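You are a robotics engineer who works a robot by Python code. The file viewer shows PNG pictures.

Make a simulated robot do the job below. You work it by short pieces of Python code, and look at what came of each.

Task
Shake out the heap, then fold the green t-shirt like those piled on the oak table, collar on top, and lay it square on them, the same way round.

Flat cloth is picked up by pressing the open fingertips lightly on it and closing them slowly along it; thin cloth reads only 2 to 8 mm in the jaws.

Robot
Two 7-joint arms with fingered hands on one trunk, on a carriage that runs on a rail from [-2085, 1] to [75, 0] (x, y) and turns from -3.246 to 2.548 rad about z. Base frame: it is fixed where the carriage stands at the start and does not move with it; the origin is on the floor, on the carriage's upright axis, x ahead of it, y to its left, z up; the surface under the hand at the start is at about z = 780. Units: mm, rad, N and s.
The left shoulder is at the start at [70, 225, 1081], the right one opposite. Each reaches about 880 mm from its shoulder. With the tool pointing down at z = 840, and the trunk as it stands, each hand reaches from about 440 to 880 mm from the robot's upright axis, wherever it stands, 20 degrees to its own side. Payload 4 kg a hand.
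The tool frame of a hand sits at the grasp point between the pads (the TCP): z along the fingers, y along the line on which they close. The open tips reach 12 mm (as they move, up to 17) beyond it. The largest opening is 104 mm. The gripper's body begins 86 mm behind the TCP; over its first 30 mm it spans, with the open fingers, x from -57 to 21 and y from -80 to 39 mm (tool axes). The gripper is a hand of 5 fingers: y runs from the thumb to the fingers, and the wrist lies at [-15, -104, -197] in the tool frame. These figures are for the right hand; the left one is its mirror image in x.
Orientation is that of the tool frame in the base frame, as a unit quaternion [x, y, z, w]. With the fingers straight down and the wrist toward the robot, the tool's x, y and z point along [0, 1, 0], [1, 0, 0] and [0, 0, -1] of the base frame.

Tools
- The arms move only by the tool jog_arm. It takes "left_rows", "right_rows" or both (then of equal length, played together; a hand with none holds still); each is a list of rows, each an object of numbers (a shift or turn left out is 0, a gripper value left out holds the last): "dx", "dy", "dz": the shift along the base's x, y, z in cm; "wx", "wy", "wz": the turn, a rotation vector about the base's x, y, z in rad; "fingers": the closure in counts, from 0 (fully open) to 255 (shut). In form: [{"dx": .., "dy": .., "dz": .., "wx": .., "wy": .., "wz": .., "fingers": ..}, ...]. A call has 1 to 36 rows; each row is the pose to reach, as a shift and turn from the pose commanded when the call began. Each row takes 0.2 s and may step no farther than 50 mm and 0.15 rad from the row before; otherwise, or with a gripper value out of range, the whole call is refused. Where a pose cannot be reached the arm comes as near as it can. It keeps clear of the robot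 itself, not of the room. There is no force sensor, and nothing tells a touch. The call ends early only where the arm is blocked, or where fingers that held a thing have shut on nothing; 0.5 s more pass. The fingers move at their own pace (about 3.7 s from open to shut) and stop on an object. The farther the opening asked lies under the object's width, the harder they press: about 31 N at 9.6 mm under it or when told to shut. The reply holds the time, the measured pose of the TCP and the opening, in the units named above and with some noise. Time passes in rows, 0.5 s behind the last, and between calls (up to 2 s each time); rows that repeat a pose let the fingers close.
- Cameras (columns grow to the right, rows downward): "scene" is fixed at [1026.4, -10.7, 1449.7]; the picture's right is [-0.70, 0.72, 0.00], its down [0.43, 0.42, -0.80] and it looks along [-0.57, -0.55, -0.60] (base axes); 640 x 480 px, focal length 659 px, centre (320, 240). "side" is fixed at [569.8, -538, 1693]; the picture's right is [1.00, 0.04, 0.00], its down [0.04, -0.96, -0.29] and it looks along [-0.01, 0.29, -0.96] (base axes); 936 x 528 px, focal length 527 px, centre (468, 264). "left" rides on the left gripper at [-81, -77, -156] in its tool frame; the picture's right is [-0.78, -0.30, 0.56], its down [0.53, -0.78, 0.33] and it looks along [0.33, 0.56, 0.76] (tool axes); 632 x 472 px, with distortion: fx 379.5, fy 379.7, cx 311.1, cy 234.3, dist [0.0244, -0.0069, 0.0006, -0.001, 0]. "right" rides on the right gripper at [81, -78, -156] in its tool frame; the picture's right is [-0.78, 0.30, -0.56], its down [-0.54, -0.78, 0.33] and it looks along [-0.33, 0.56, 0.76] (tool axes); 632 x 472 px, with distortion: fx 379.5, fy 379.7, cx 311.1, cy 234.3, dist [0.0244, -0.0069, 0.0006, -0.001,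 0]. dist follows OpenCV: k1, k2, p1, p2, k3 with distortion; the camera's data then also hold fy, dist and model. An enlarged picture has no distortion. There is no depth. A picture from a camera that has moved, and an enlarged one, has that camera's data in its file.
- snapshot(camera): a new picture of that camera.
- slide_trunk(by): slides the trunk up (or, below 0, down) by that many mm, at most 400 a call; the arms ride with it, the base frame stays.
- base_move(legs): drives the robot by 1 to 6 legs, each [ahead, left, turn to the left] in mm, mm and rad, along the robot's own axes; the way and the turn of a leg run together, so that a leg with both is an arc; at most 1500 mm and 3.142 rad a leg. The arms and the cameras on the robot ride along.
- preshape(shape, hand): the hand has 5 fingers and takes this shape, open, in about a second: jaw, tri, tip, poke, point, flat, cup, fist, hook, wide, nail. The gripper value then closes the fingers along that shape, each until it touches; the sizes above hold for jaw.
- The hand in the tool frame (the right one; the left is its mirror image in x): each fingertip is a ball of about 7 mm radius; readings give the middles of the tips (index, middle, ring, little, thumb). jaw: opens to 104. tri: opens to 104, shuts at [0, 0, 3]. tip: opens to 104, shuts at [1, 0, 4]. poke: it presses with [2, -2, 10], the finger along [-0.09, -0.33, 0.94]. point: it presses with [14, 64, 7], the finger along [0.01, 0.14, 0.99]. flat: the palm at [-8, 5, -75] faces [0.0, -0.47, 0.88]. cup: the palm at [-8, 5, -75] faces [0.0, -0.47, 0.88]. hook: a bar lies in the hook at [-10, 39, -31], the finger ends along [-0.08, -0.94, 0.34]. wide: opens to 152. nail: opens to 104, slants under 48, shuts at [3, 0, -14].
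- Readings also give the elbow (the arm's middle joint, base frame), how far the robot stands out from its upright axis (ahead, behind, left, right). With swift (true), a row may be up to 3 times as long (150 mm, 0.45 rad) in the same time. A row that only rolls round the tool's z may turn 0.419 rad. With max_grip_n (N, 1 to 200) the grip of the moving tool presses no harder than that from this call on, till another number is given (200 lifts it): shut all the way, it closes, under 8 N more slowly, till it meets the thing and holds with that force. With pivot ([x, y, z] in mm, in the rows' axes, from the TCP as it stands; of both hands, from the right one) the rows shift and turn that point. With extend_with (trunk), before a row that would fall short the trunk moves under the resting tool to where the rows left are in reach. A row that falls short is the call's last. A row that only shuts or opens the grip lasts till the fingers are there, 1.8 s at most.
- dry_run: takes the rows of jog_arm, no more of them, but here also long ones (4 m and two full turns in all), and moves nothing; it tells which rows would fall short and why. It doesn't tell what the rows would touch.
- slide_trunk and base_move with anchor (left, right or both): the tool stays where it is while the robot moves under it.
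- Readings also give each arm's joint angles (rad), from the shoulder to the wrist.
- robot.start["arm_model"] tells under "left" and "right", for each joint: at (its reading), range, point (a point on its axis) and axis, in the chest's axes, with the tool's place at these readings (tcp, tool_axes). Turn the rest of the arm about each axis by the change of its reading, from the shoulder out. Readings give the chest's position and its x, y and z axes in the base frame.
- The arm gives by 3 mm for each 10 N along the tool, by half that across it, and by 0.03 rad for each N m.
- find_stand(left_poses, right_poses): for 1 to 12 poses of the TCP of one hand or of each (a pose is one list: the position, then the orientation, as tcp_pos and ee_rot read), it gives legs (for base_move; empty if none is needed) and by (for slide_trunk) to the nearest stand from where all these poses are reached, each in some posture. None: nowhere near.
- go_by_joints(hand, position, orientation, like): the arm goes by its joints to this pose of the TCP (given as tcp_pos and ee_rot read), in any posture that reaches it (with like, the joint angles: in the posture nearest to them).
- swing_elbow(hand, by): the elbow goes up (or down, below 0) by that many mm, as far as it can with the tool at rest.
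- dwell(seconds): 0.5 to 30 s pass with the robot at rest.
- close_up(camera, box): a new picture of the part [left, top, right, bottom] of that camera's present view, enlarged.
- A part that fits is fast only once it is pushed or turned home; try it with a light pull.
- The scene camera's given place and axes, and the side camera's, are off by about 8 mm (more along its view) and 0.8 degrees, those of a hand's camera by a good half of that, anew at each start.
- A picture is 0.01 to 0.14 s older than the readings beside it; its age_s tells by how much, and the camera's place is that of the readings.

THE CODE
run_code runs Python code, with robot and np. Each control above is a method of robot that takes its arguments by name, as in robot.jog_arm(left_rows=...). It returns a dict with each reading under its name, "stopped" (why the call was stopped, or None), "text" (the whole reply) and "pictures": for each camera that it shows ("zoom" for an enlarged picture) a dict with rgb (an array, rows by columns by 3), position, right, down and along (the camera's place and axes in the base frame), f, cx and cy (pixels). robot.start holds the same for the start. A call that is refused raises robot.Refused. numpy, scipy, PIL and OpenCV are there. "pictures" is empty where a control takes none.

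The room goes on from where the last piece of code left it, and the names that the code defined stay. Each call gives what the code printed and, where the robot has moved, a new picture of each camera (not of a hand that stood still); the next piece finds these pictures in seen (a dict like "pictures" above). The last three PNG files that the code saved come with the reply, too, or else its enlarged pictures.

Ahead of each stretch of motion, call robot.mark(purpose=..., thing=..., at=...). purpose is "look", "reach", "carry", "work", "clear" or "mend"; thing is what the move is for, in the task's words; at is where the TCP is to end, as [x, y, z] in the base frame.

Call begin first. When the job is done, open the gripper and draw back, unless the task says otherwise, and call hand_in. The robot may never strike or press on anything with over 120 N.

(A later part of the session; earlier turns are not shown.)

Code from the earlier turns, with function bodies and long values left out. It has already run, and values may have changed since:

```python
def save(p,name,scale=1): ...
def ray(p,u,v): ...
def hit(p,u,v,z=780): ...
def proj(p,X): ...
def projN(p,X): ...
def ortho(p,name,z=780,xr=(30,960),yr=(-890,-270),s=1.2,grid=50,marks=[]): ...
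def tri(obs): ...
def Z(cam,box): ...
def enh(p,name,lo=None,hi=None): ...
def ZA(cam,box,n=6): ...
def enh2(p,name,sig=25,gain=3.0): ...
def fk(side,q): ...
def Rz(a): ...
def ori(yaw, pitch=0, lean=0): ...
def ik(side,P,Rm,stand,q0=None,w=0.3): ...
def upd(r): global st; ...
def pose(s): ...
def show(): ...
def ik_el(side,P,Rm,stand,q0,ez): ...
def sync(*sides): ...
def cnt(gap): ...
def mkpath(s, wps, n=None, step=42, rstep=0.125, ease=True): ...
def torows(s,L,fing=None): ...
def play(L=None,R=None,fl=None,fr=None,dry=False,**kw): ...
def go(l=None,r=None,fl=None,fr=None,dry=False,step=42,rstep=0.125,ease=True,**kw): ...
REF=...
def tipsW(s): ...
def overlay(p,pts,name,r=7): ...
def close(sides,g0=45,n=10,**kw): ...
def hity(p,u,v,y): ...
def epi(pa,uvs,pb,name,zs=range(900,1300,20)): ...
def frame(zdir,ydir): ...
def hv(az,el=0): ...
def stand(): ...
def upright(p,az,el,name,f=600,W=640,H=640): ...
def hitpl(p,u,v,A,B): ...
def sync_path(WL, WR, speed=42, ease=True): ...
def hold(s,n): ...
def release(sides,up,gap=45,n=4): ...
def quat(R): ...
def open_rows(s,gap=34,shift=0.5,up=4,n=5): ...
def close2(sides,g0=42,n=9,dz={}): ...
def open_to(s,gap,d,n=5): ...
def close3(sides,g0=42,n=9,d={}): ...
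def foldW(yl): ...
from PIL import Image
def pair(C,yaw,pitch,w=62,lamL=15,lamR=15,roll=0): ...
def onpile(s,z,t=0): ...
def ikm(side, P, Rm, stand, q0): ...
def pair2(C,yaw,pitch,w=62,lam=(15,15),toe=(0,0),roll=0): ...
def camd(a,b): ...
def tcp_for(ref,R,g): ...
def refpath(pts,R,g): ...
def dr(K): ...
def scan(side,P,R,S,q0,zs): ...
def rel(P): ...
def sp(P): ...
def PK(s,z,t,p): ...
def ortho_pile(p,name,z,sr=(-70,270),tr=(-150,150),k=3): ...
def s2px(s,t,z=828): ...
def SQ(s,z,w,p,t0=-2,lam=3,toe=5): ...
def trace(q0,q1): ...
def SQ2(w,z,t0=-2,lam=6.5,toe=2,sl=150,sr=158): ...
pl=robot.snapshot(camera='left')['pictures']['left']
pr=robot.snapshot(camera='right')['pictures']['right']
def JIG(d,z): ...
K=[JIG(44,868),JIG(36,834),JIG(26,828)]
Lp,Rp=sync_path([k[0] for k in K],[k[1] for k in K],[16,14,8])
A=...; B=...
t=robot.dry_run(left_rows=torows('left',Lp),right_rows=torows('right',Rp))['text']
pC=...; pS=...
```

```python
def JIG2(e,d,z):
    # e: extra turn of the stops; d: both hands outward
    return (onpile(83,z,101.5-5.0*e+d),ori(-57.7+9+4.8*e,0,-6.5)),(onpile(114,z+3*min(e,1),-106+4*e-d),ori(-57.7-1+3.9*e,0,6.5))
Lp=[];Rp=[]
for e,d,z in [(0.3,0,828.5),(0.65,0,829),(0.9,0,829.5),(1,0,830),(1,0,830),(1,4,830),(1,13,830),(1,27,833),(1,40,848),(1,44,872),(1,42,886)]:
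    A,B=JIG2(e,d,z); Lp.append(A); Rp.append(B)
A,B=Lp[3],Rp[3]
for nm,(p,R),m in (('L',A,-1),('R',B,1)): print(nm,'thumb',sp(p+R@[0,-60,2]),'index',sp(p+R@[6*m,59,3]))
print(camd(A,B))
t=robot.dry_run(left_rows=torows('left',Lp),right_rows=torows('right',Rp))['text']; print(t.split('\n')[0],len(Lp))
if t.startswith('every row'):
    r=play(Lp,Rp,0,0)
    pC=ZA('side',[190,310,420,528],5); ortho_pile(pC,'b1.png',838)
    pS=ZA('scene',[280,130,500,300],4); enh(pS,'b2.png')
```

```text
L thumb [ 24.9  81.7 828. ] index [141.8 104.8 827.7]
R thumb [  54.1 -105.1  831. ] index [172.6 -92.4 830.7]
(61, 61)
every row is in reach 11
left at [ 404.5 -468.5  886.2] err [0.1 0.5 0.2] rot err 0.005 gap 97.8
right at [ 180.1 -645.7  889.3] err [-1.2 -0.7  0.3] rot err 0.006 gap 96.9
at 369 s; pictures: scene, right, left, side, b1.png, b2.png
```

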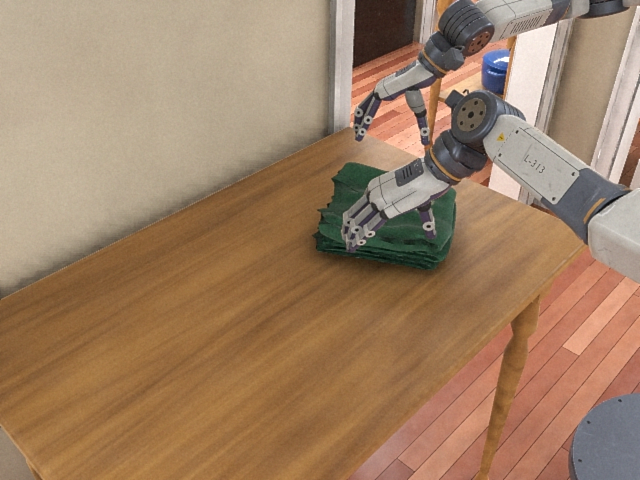

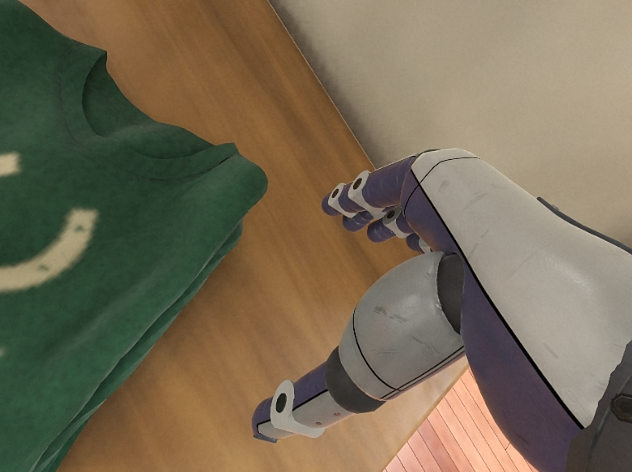

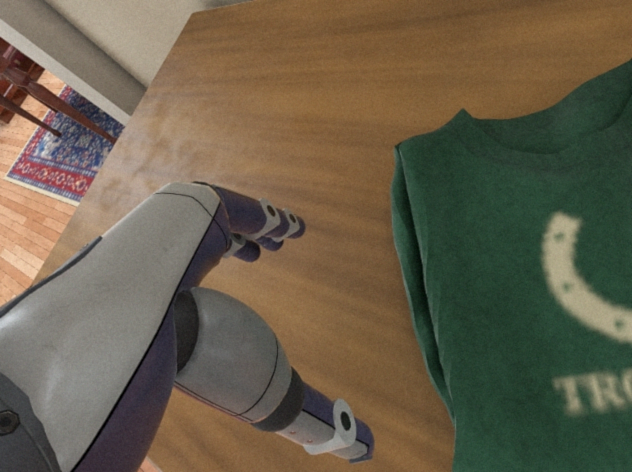

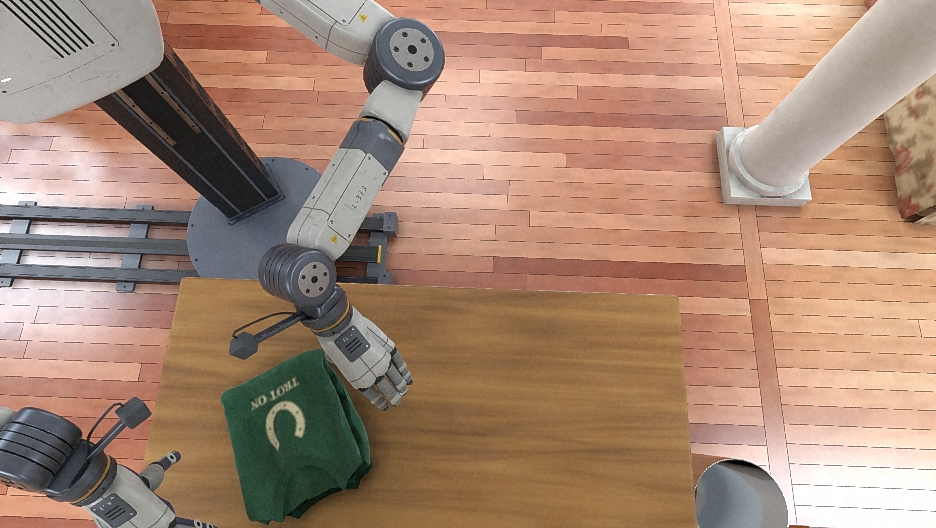

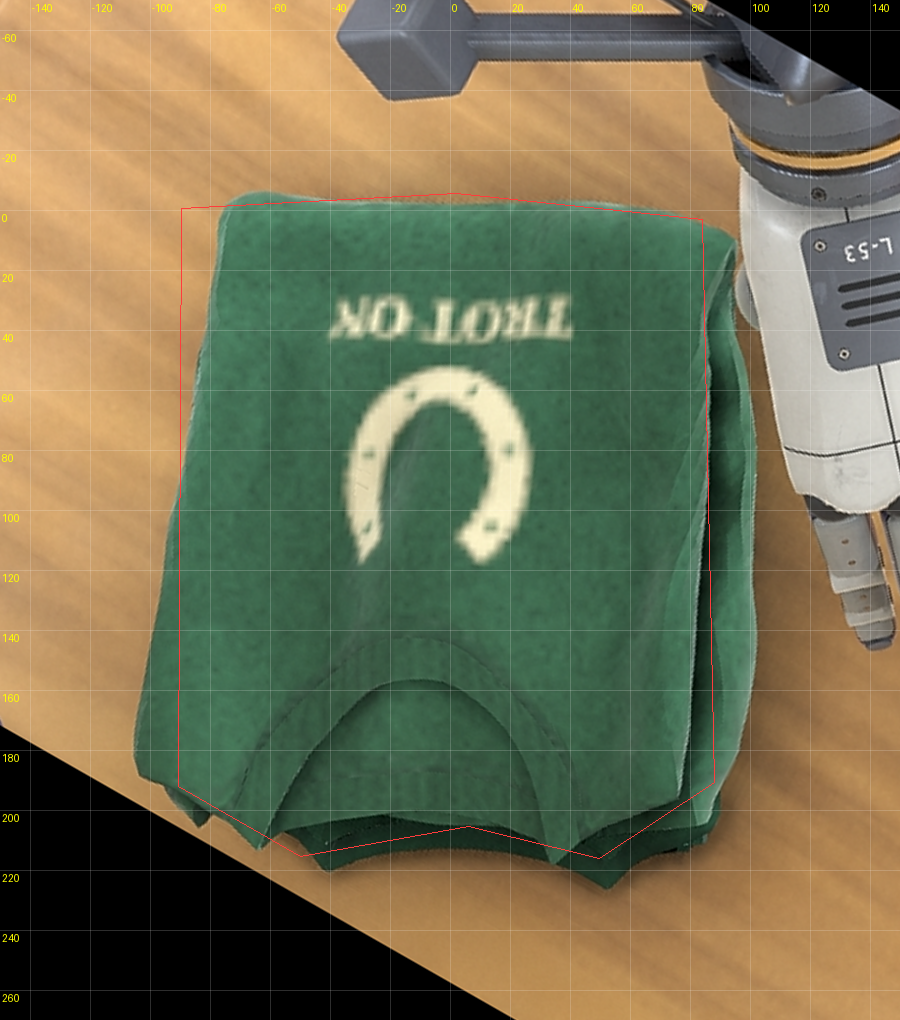

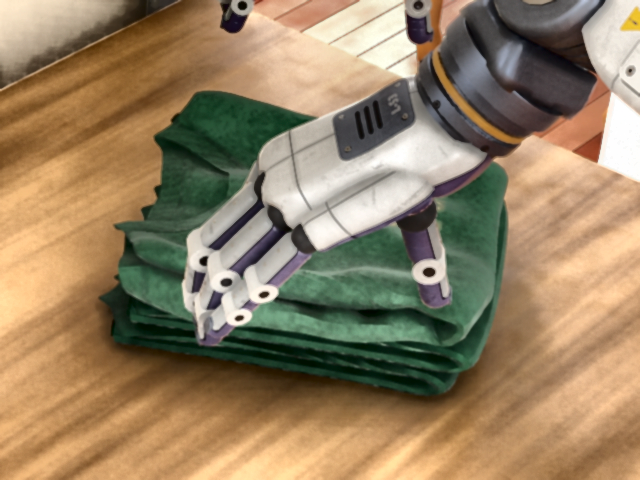

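```python
pl=ZA('left',[380,40,632,472],3); pr=ZA('right',[0,0,300,472],3)
pl=robot.snapshot(camera='left')['pictures']['left']; pr=robot.snapshot(camera='right')['pictures']['right']
for n,obs in [('neck L',[(pC,*s2px(217,34,838)),(pS,114,225),(pl,463,108)]),('neck R',[(pC,*s2px(213,-64,838)),(pS,155,138),(pr,233,142)]),
              ('shoulder L',[(pC,*s2px(195,76,838)),(pl,397,146)]),('shoulder R',[(pC,*s2px(187,-104,838)),(pS,197,93),(pr,267,180)]),
              ('shoe R',[(pC,*s2px(118,-30,838)),(pr,97,211)]),('shoe L',[(pC,*s2px(117,10,838)),(pl,562,212),(pr,17,153)]),('T',[(pC,*s2px(43,40,838)),(pl,553,379)]),('fold R',[(pC,*s2px(-4,-72,838)),(pS,505,170)])]:
    P,e=tri(obs); print(n,sp(P),e)
enh(pl,'b1.png'); enh(pr,'b2.png')
```

```text
neck L [215.2  35.2 831.9] [3.1, 2.1, 4.8]
neck R [213.2 -64.1 836.9] [0.3, 3.6, 3.7]
shoulder L [193.7  81.4 844. ] [4.5, 4.5]
shoulder R [190.2 -97.4 852.6] [2.6, 2.6, 2.9]
shoe R [119.  -29.6 841.2] [0.9, 0.9]
shoe L [117.6  14.1 846.3] [1.8, 5.5, 4.7]
T [ 40.5  42.4 834.8] [3.6, 3.6]
fold R [ -4.8 -73.5 833.5] [0.4, 0.4]
at 375 s; pictures: b1.png, b2.png
```

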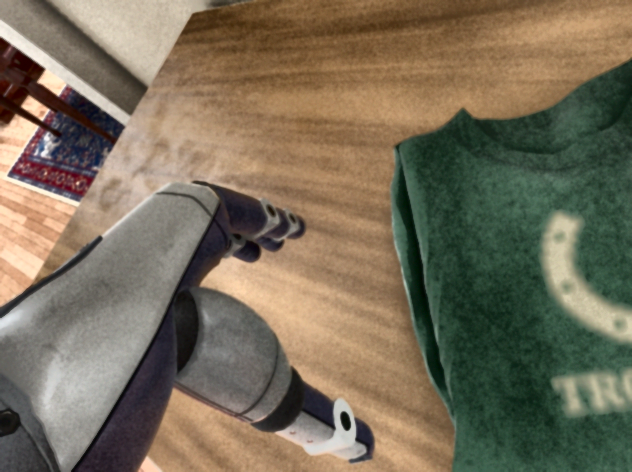

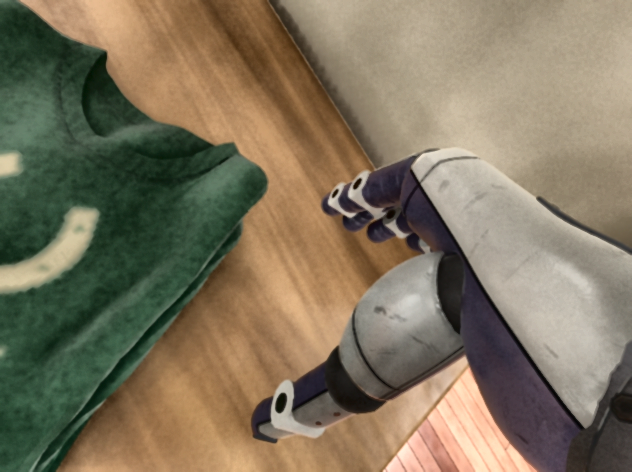

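```python
def PAT(z,e): return pair2(onpile(116,z,-7+4*e),-57.7-4+5*e,2.7,w=62-2*e,lam=(18,18))
K=[pair2(onpile(106,892,-4),-59,2,w=100,lam=(13,13)),PAT(880,0),PAT(860,0)]
Lp,Rp=sync_path([k[0] for k in K],[k[1] for k in K],[30,24,16])
for z,e in [(850,0.15),(842,0.45),(835,0.8),(829,1),(826,1),(826,1),(826,1),(834,1),(856,1),(885,1)]:
    A,B=PAT(z,e); Lp.append(A); Rp.append(B)
print(min(camd(a,b)[1] for a,b in zip(Lp,Rp)))
t=robot.dry_run(left_rows=torows('left',Lp),right_rows=torows('right',Rp))['text']; print(t.split('\n')[0],len(Lp))
if t.startswith('every row'):
    robot.mark(purpose='work',thing='green t-shirt (pat it flat on the pile)',at=[float(x) for x in onpile(116,826)])
    r=play(Lp,Rp,0,0)
    pC=ZA('side',[190,310,420,528],5); ortho_pile(pC,'b1.png',835)
    pS=ZA('scene',[280,130,500,300],4); enh(pS,'b2.png')
```

```text
62
every row is in reach 17
left at [ 351.4 -538.8  885.3] err [-0.7  0.2  0.3] rot err 0.006 gap 96.3
right at [ 251.4 -604.2  885.5] err [-0.4  0.7  0.5] rot err 0.005 gap 103.5
at 389 s; pictures: scene, right, left, side, b1.png, b2.png
```

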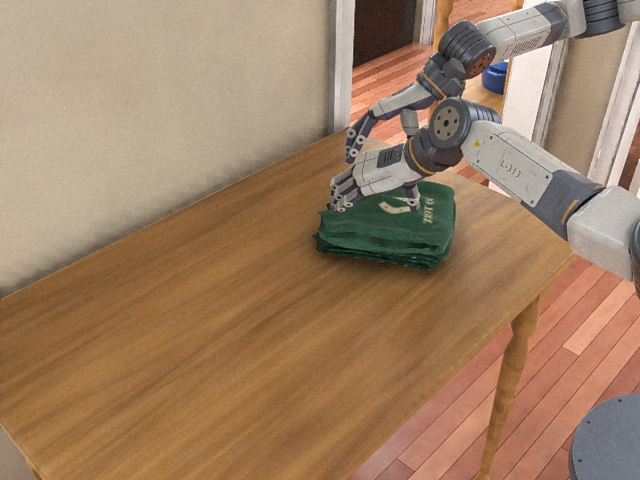

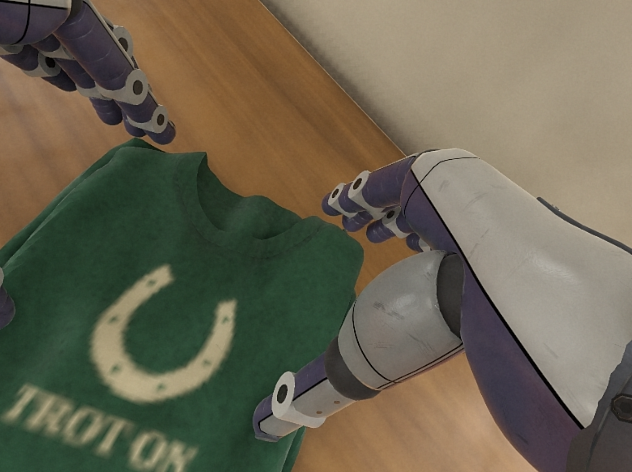

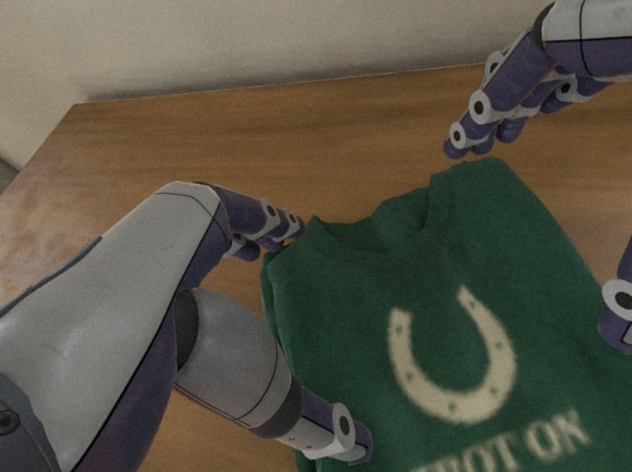

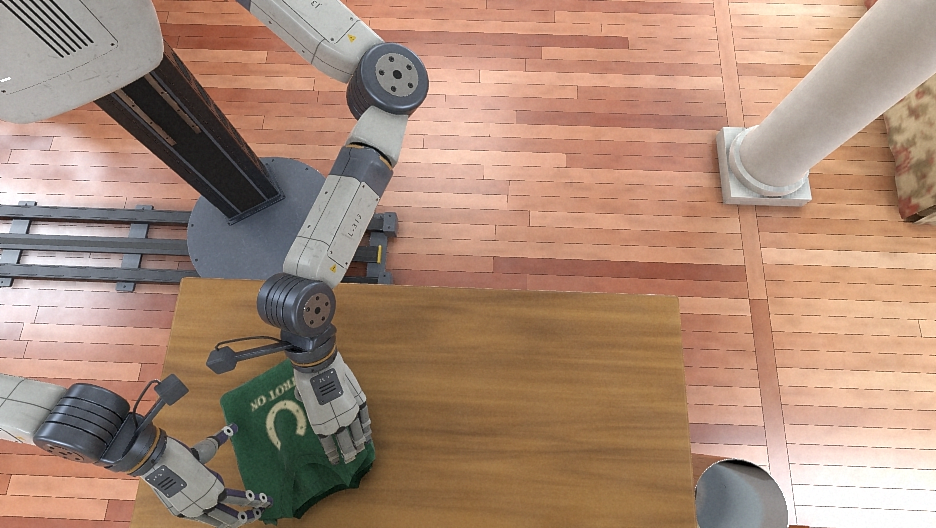

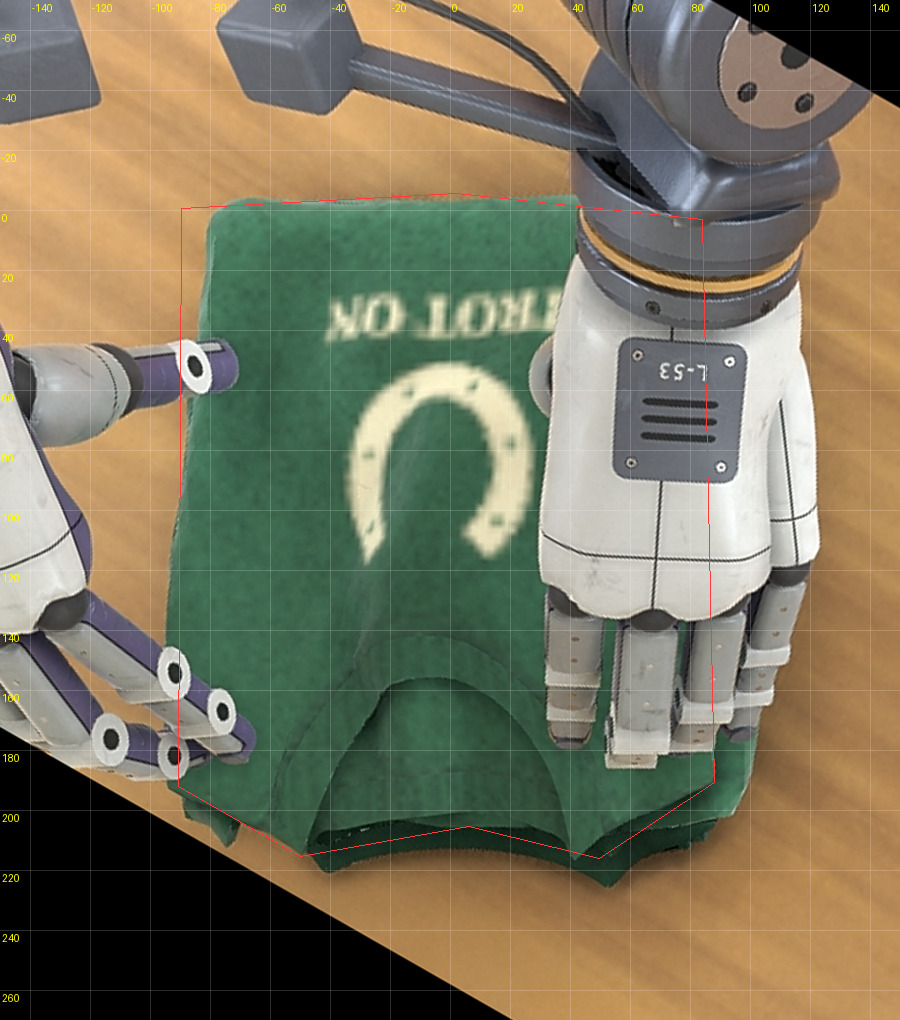

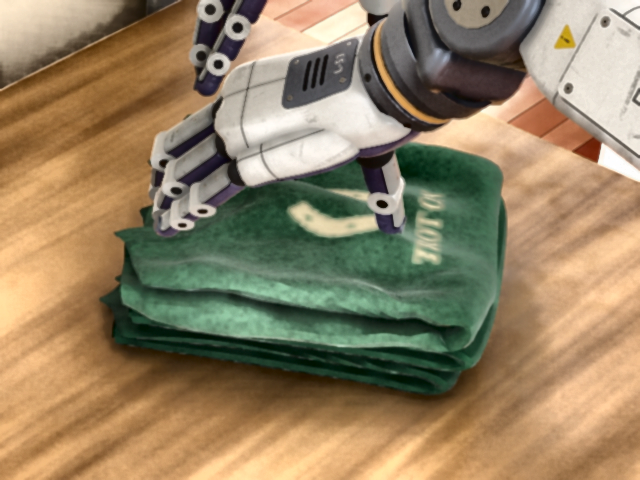

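```python
pl=robot.snapshot(camera='left')['pictures']['left']; pr=robot.snapshot(camera='right')['pictures']['right']
for n,obs in [('neck L',[(pl,314,216),(pr,206,153)]),('neck R',[(pl,431,175),(pr,313,216)]),('back collar ridge',[(pl,388,198),(pr,243,196)]),('front collar',[(pl,385,262),(pr,228,236)]),
              ('shoe R',[(pl,464,286),(pr,235,300)]),('shoe L',[(pl,398,309),(pr,167,265)]),('shoe bottom',[(pl,474,423),(pr,132,401)]),('shoulder R',[(pl,500,158),(pr,362,250)]),('shoulder L',[(pl,268,262),(pr,122,145)])]:
    P,e=tri(obs); print(n,sp(P),e)
enh(ZA('left',[250,140,632,472],3),'b1.png'); enh(ZA('right',[0,130,400,472],3),'b2.png')
```

```text
neck L [227.4  46.2 817.6] [5.9, 5.9]
neck R [222.9 -52.2 810.5] [5.0, 5.0]
back collar ridge [174.4  -4.3 863.6] [1.6, 1.6]
front collar [191.3   6.3 771.6] [8.6, 8.6]
shoe R [123.1 -26.3 823.8] [5.2, 5.2]
shoe L [118.   17.1 841.7] [5.1, 5.1]
shoe bottom [ 55.    2.8 789.1] [3.7, 3.7]
shoulder R [201.7 -95.8 824.3] [5.2, 5.2]
shoulder L [185.8  87.2 838.9] [4.0, 4.0]
at 395 s; pictures: b1.png, b2.png
```

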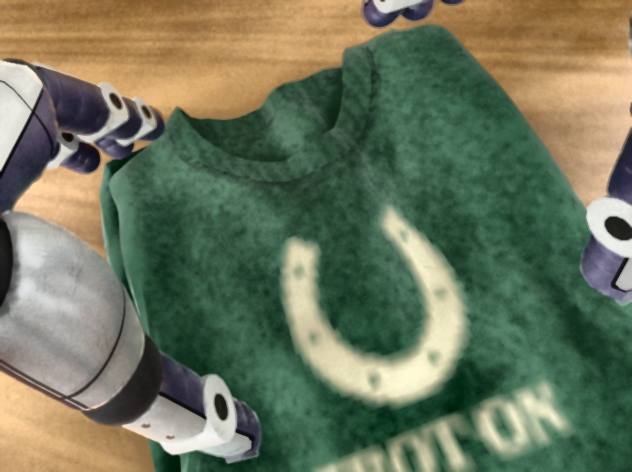

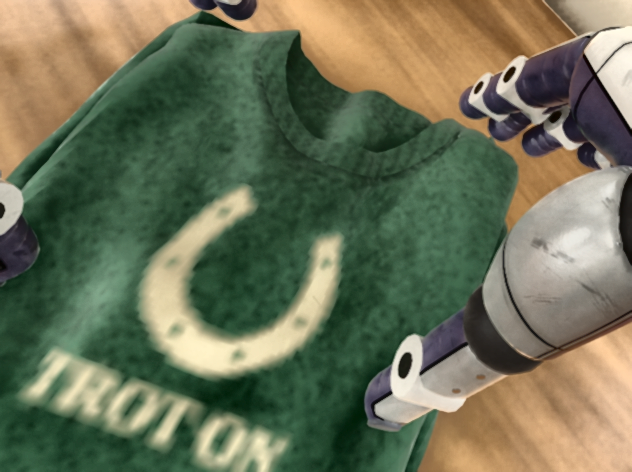

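```python
Rm=ori(-57.7,1.5,8)
WL=[(onpile(95,905,140),ori(-57.7,5,-12)),(onpile(40,940,215),ori(-55,12,-6)),(onpile(-10,965,245),ori(-55,15,-3))]
WR=[(onpile(122,888,-25),ori(-57.7,2,12)),(onpile(126,876,4),Rm),(onpile(126,848,5),Rm)]
Lp,Rp=sync_path(WL,WR,36)
for z in (838,832,829,829,829,838,862):
    Rp.append((onpile(126,z,5),Rm)); Lp.append(Lp[-1])
print(min(camd(a,b)[1] for a,b in zip(Lp,Rp)))
t=robot.dry_run(left_rows=torows('left',Lp),right_rows=torows('right',Rp))['text']; print(t.split('\n')[0],len(Lp))
if t.startswith('every row'):
    robot.mark(purpose='work',thing='green t-shirt (pat the middle flat)',at=[float(x) for x in onpile(126,829,5)])
    r=play(Lp,Rp,0,0)
    robot.mark(purpose='clear',thing='green t-shirt',at=[float(x) for x in onpile(-10,965,-215)])
    go(r=[(onpile(118,900,-8),Rm),(onpile(60,945,-120),ori(-58,8,6)),(onpile(-10,965,-215),ori(-60,15,3))],fr=0)
    show()
    pC=ZA('side',[190,310,420,528],6); ortho_pile(pC,'b1.png',833)
    pS=ZA('scene',[280,130,500,300],6); enh(pS,'b2.png')
```

```text
65
every row is in reach 16
left at [ 445.2 -333.4  965.7] err [-0.3  0.3  0.7] rot err 0.007 gap 96.3
right at [ 313.5 -575.7  862.2] err [-0.5  0.5  0.2] rot err 0.004 gap 98.1
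right at [  55.1 -577.2  965.2] err [-0.3  0.3  0.2] rot err 0.004 gap 104.1
t 403.9
left_tcp_pos [445.5, -333.5, 965.5]
left_ee_rot [0.947, 0.292, 0.016, 0.133]
left_finger_gap 96.3
left_joint angles [0.948, 1.126, -1.168, 2.192, 0.44, -1.143, 1.251]
left_elbow [502.0, 102.0, 1130.0]
right_tcp_pos [55.1, -577.2, 965.2]
right_ee_rot [0.956, 0.26, 0.058, 0.121]
right_finger_gap 104.1
right_joint angles [1.037, 1.056, -1.274, 2.199, 0.412, -1.197, 1.316]
right_elbow [-363.0, -467.0, 1131.0]
robot x, y, heading [-53.0, -5.0, -1.013]
chest position [-51.8, -0.3, 1219.2]
at 412 s; pictures: scene, right, left, side, b1.png, b2.png
```

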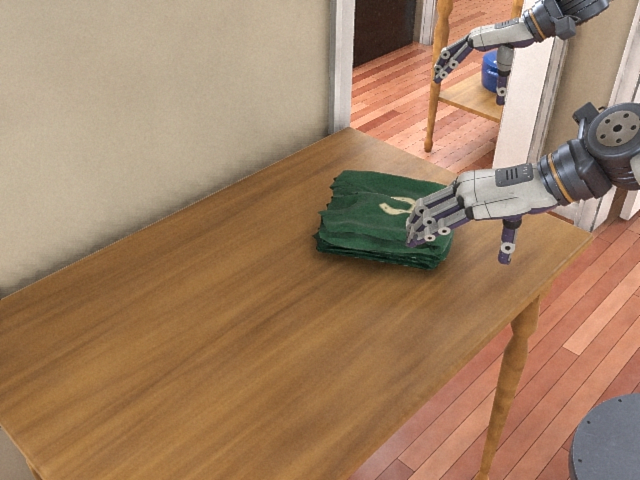

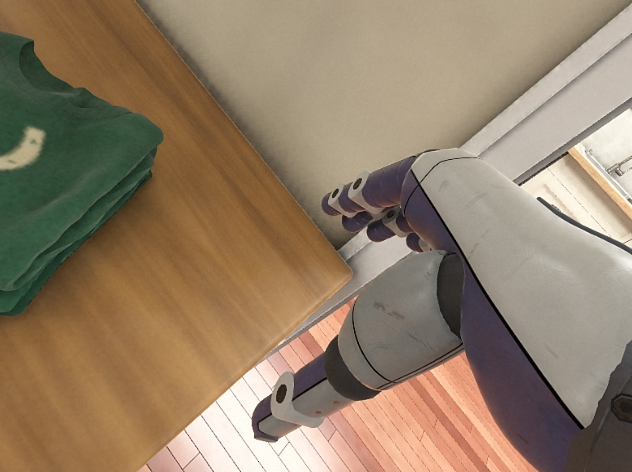

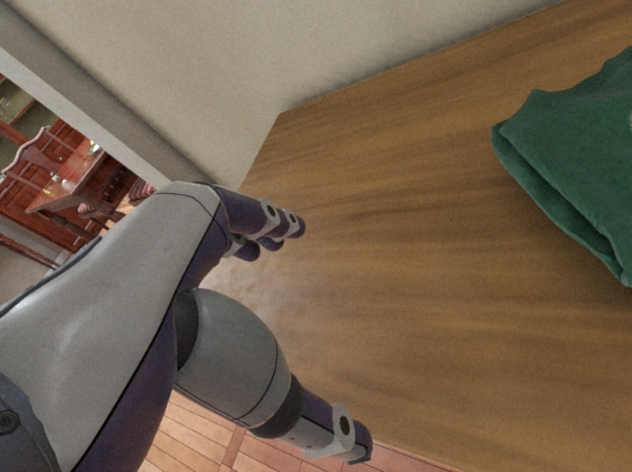

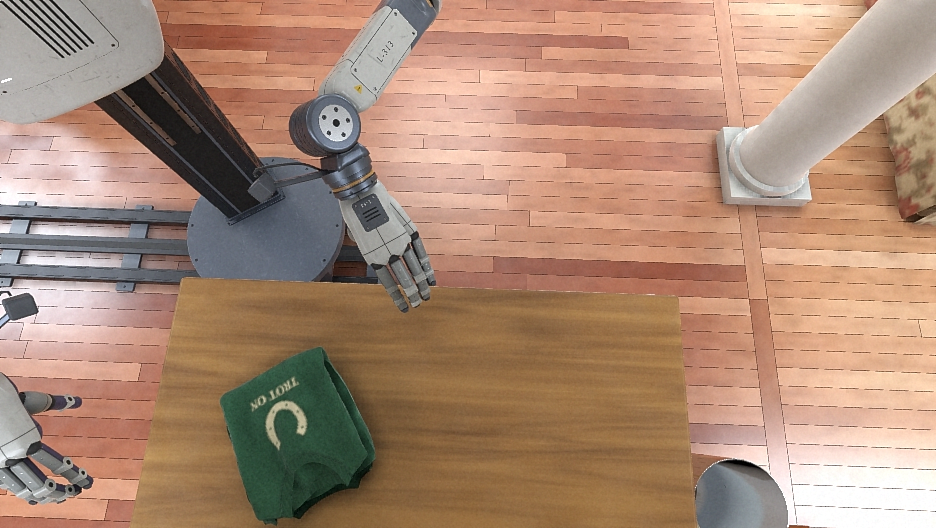

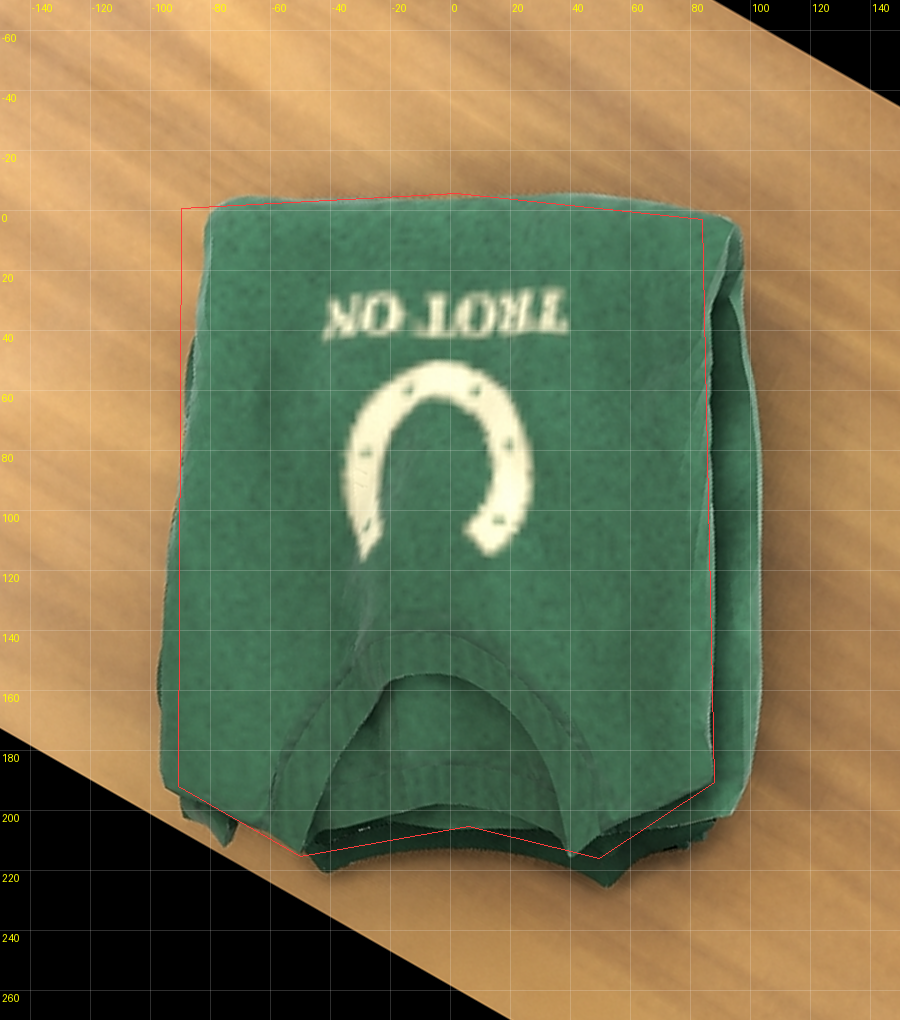

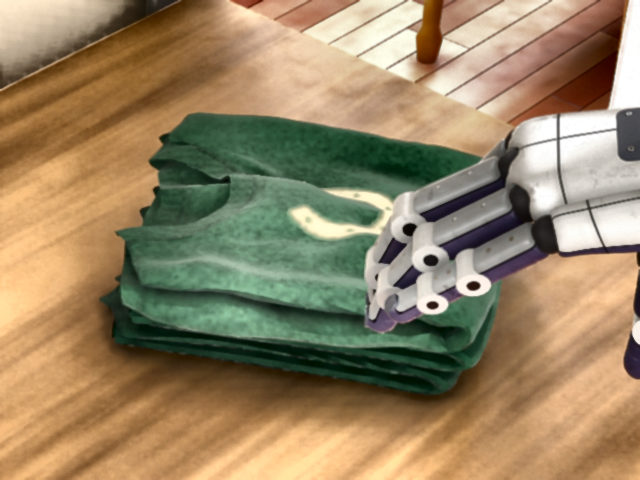

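```python
Q={}
for n,a,b in [('neck L',(216,41),(115,232)),('neck R',(215,-50),(150,159)),('shoulder L',(190,87),(142,283)),('shoulder R',(191,-96),(187,116)),('shoe L',(115,13),(290,208)),('collar ridge',(160,-22),(230,176)),('hem L',(201,95),(121,295))]:
    P,e=tri([(pC,*s2px(*a,833)),(pS,*b)]); Q[n]=sp(P); print(n,sp(P),e)
ortho_pile(REF['both'],'r0.png',790,k=1.6); ortho_pile(pC,'r1.png',790,k=1.6)
Image.fromarray(np.hstack([np.array(Image.open('r0.png')),np.array(Image.open('r1.png'))])).save('b1.png')
pr=ZA('right',[0,20,260,330],4); enh(pr,'b2.png')
enh(pC,'b3.png')
```

```text
neck L [214.9  40.7 833. ] [1.1, 1.1]
neck R [213.4 -53.3 824.6] [1.5, 1.5]
shoulder L [189.2  86.9 833.4] [0.9, 0.9]
shoulder R [193.6 -94.7 834.4] [2.6, 2.6]
shoe L [116.2  16.7 847.9] [0.7, 0.7]
collar ridge [158.6 -20.3 840.3] [2.1, 2.1]
hem L [199.8  93.9 828.5] [1.1, 1.1]
at 416 s; pictures: b1.png, b2.png, b3.png
```

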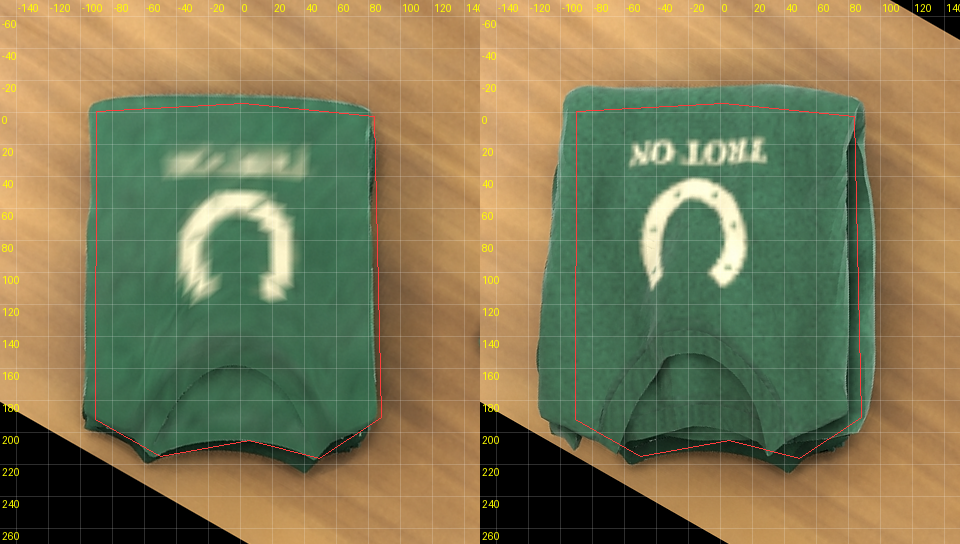

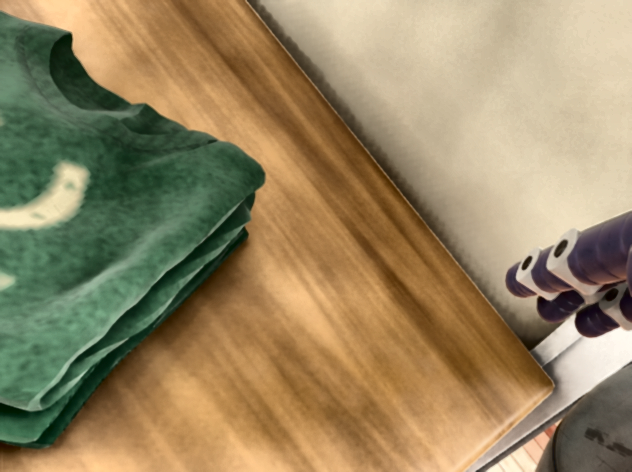

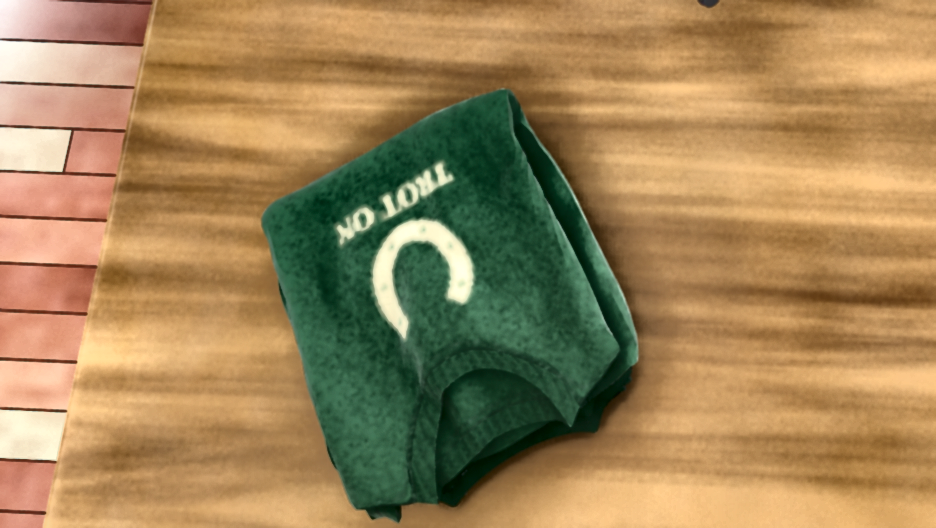

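Request:
hand_in()

```text
Handed in.
```

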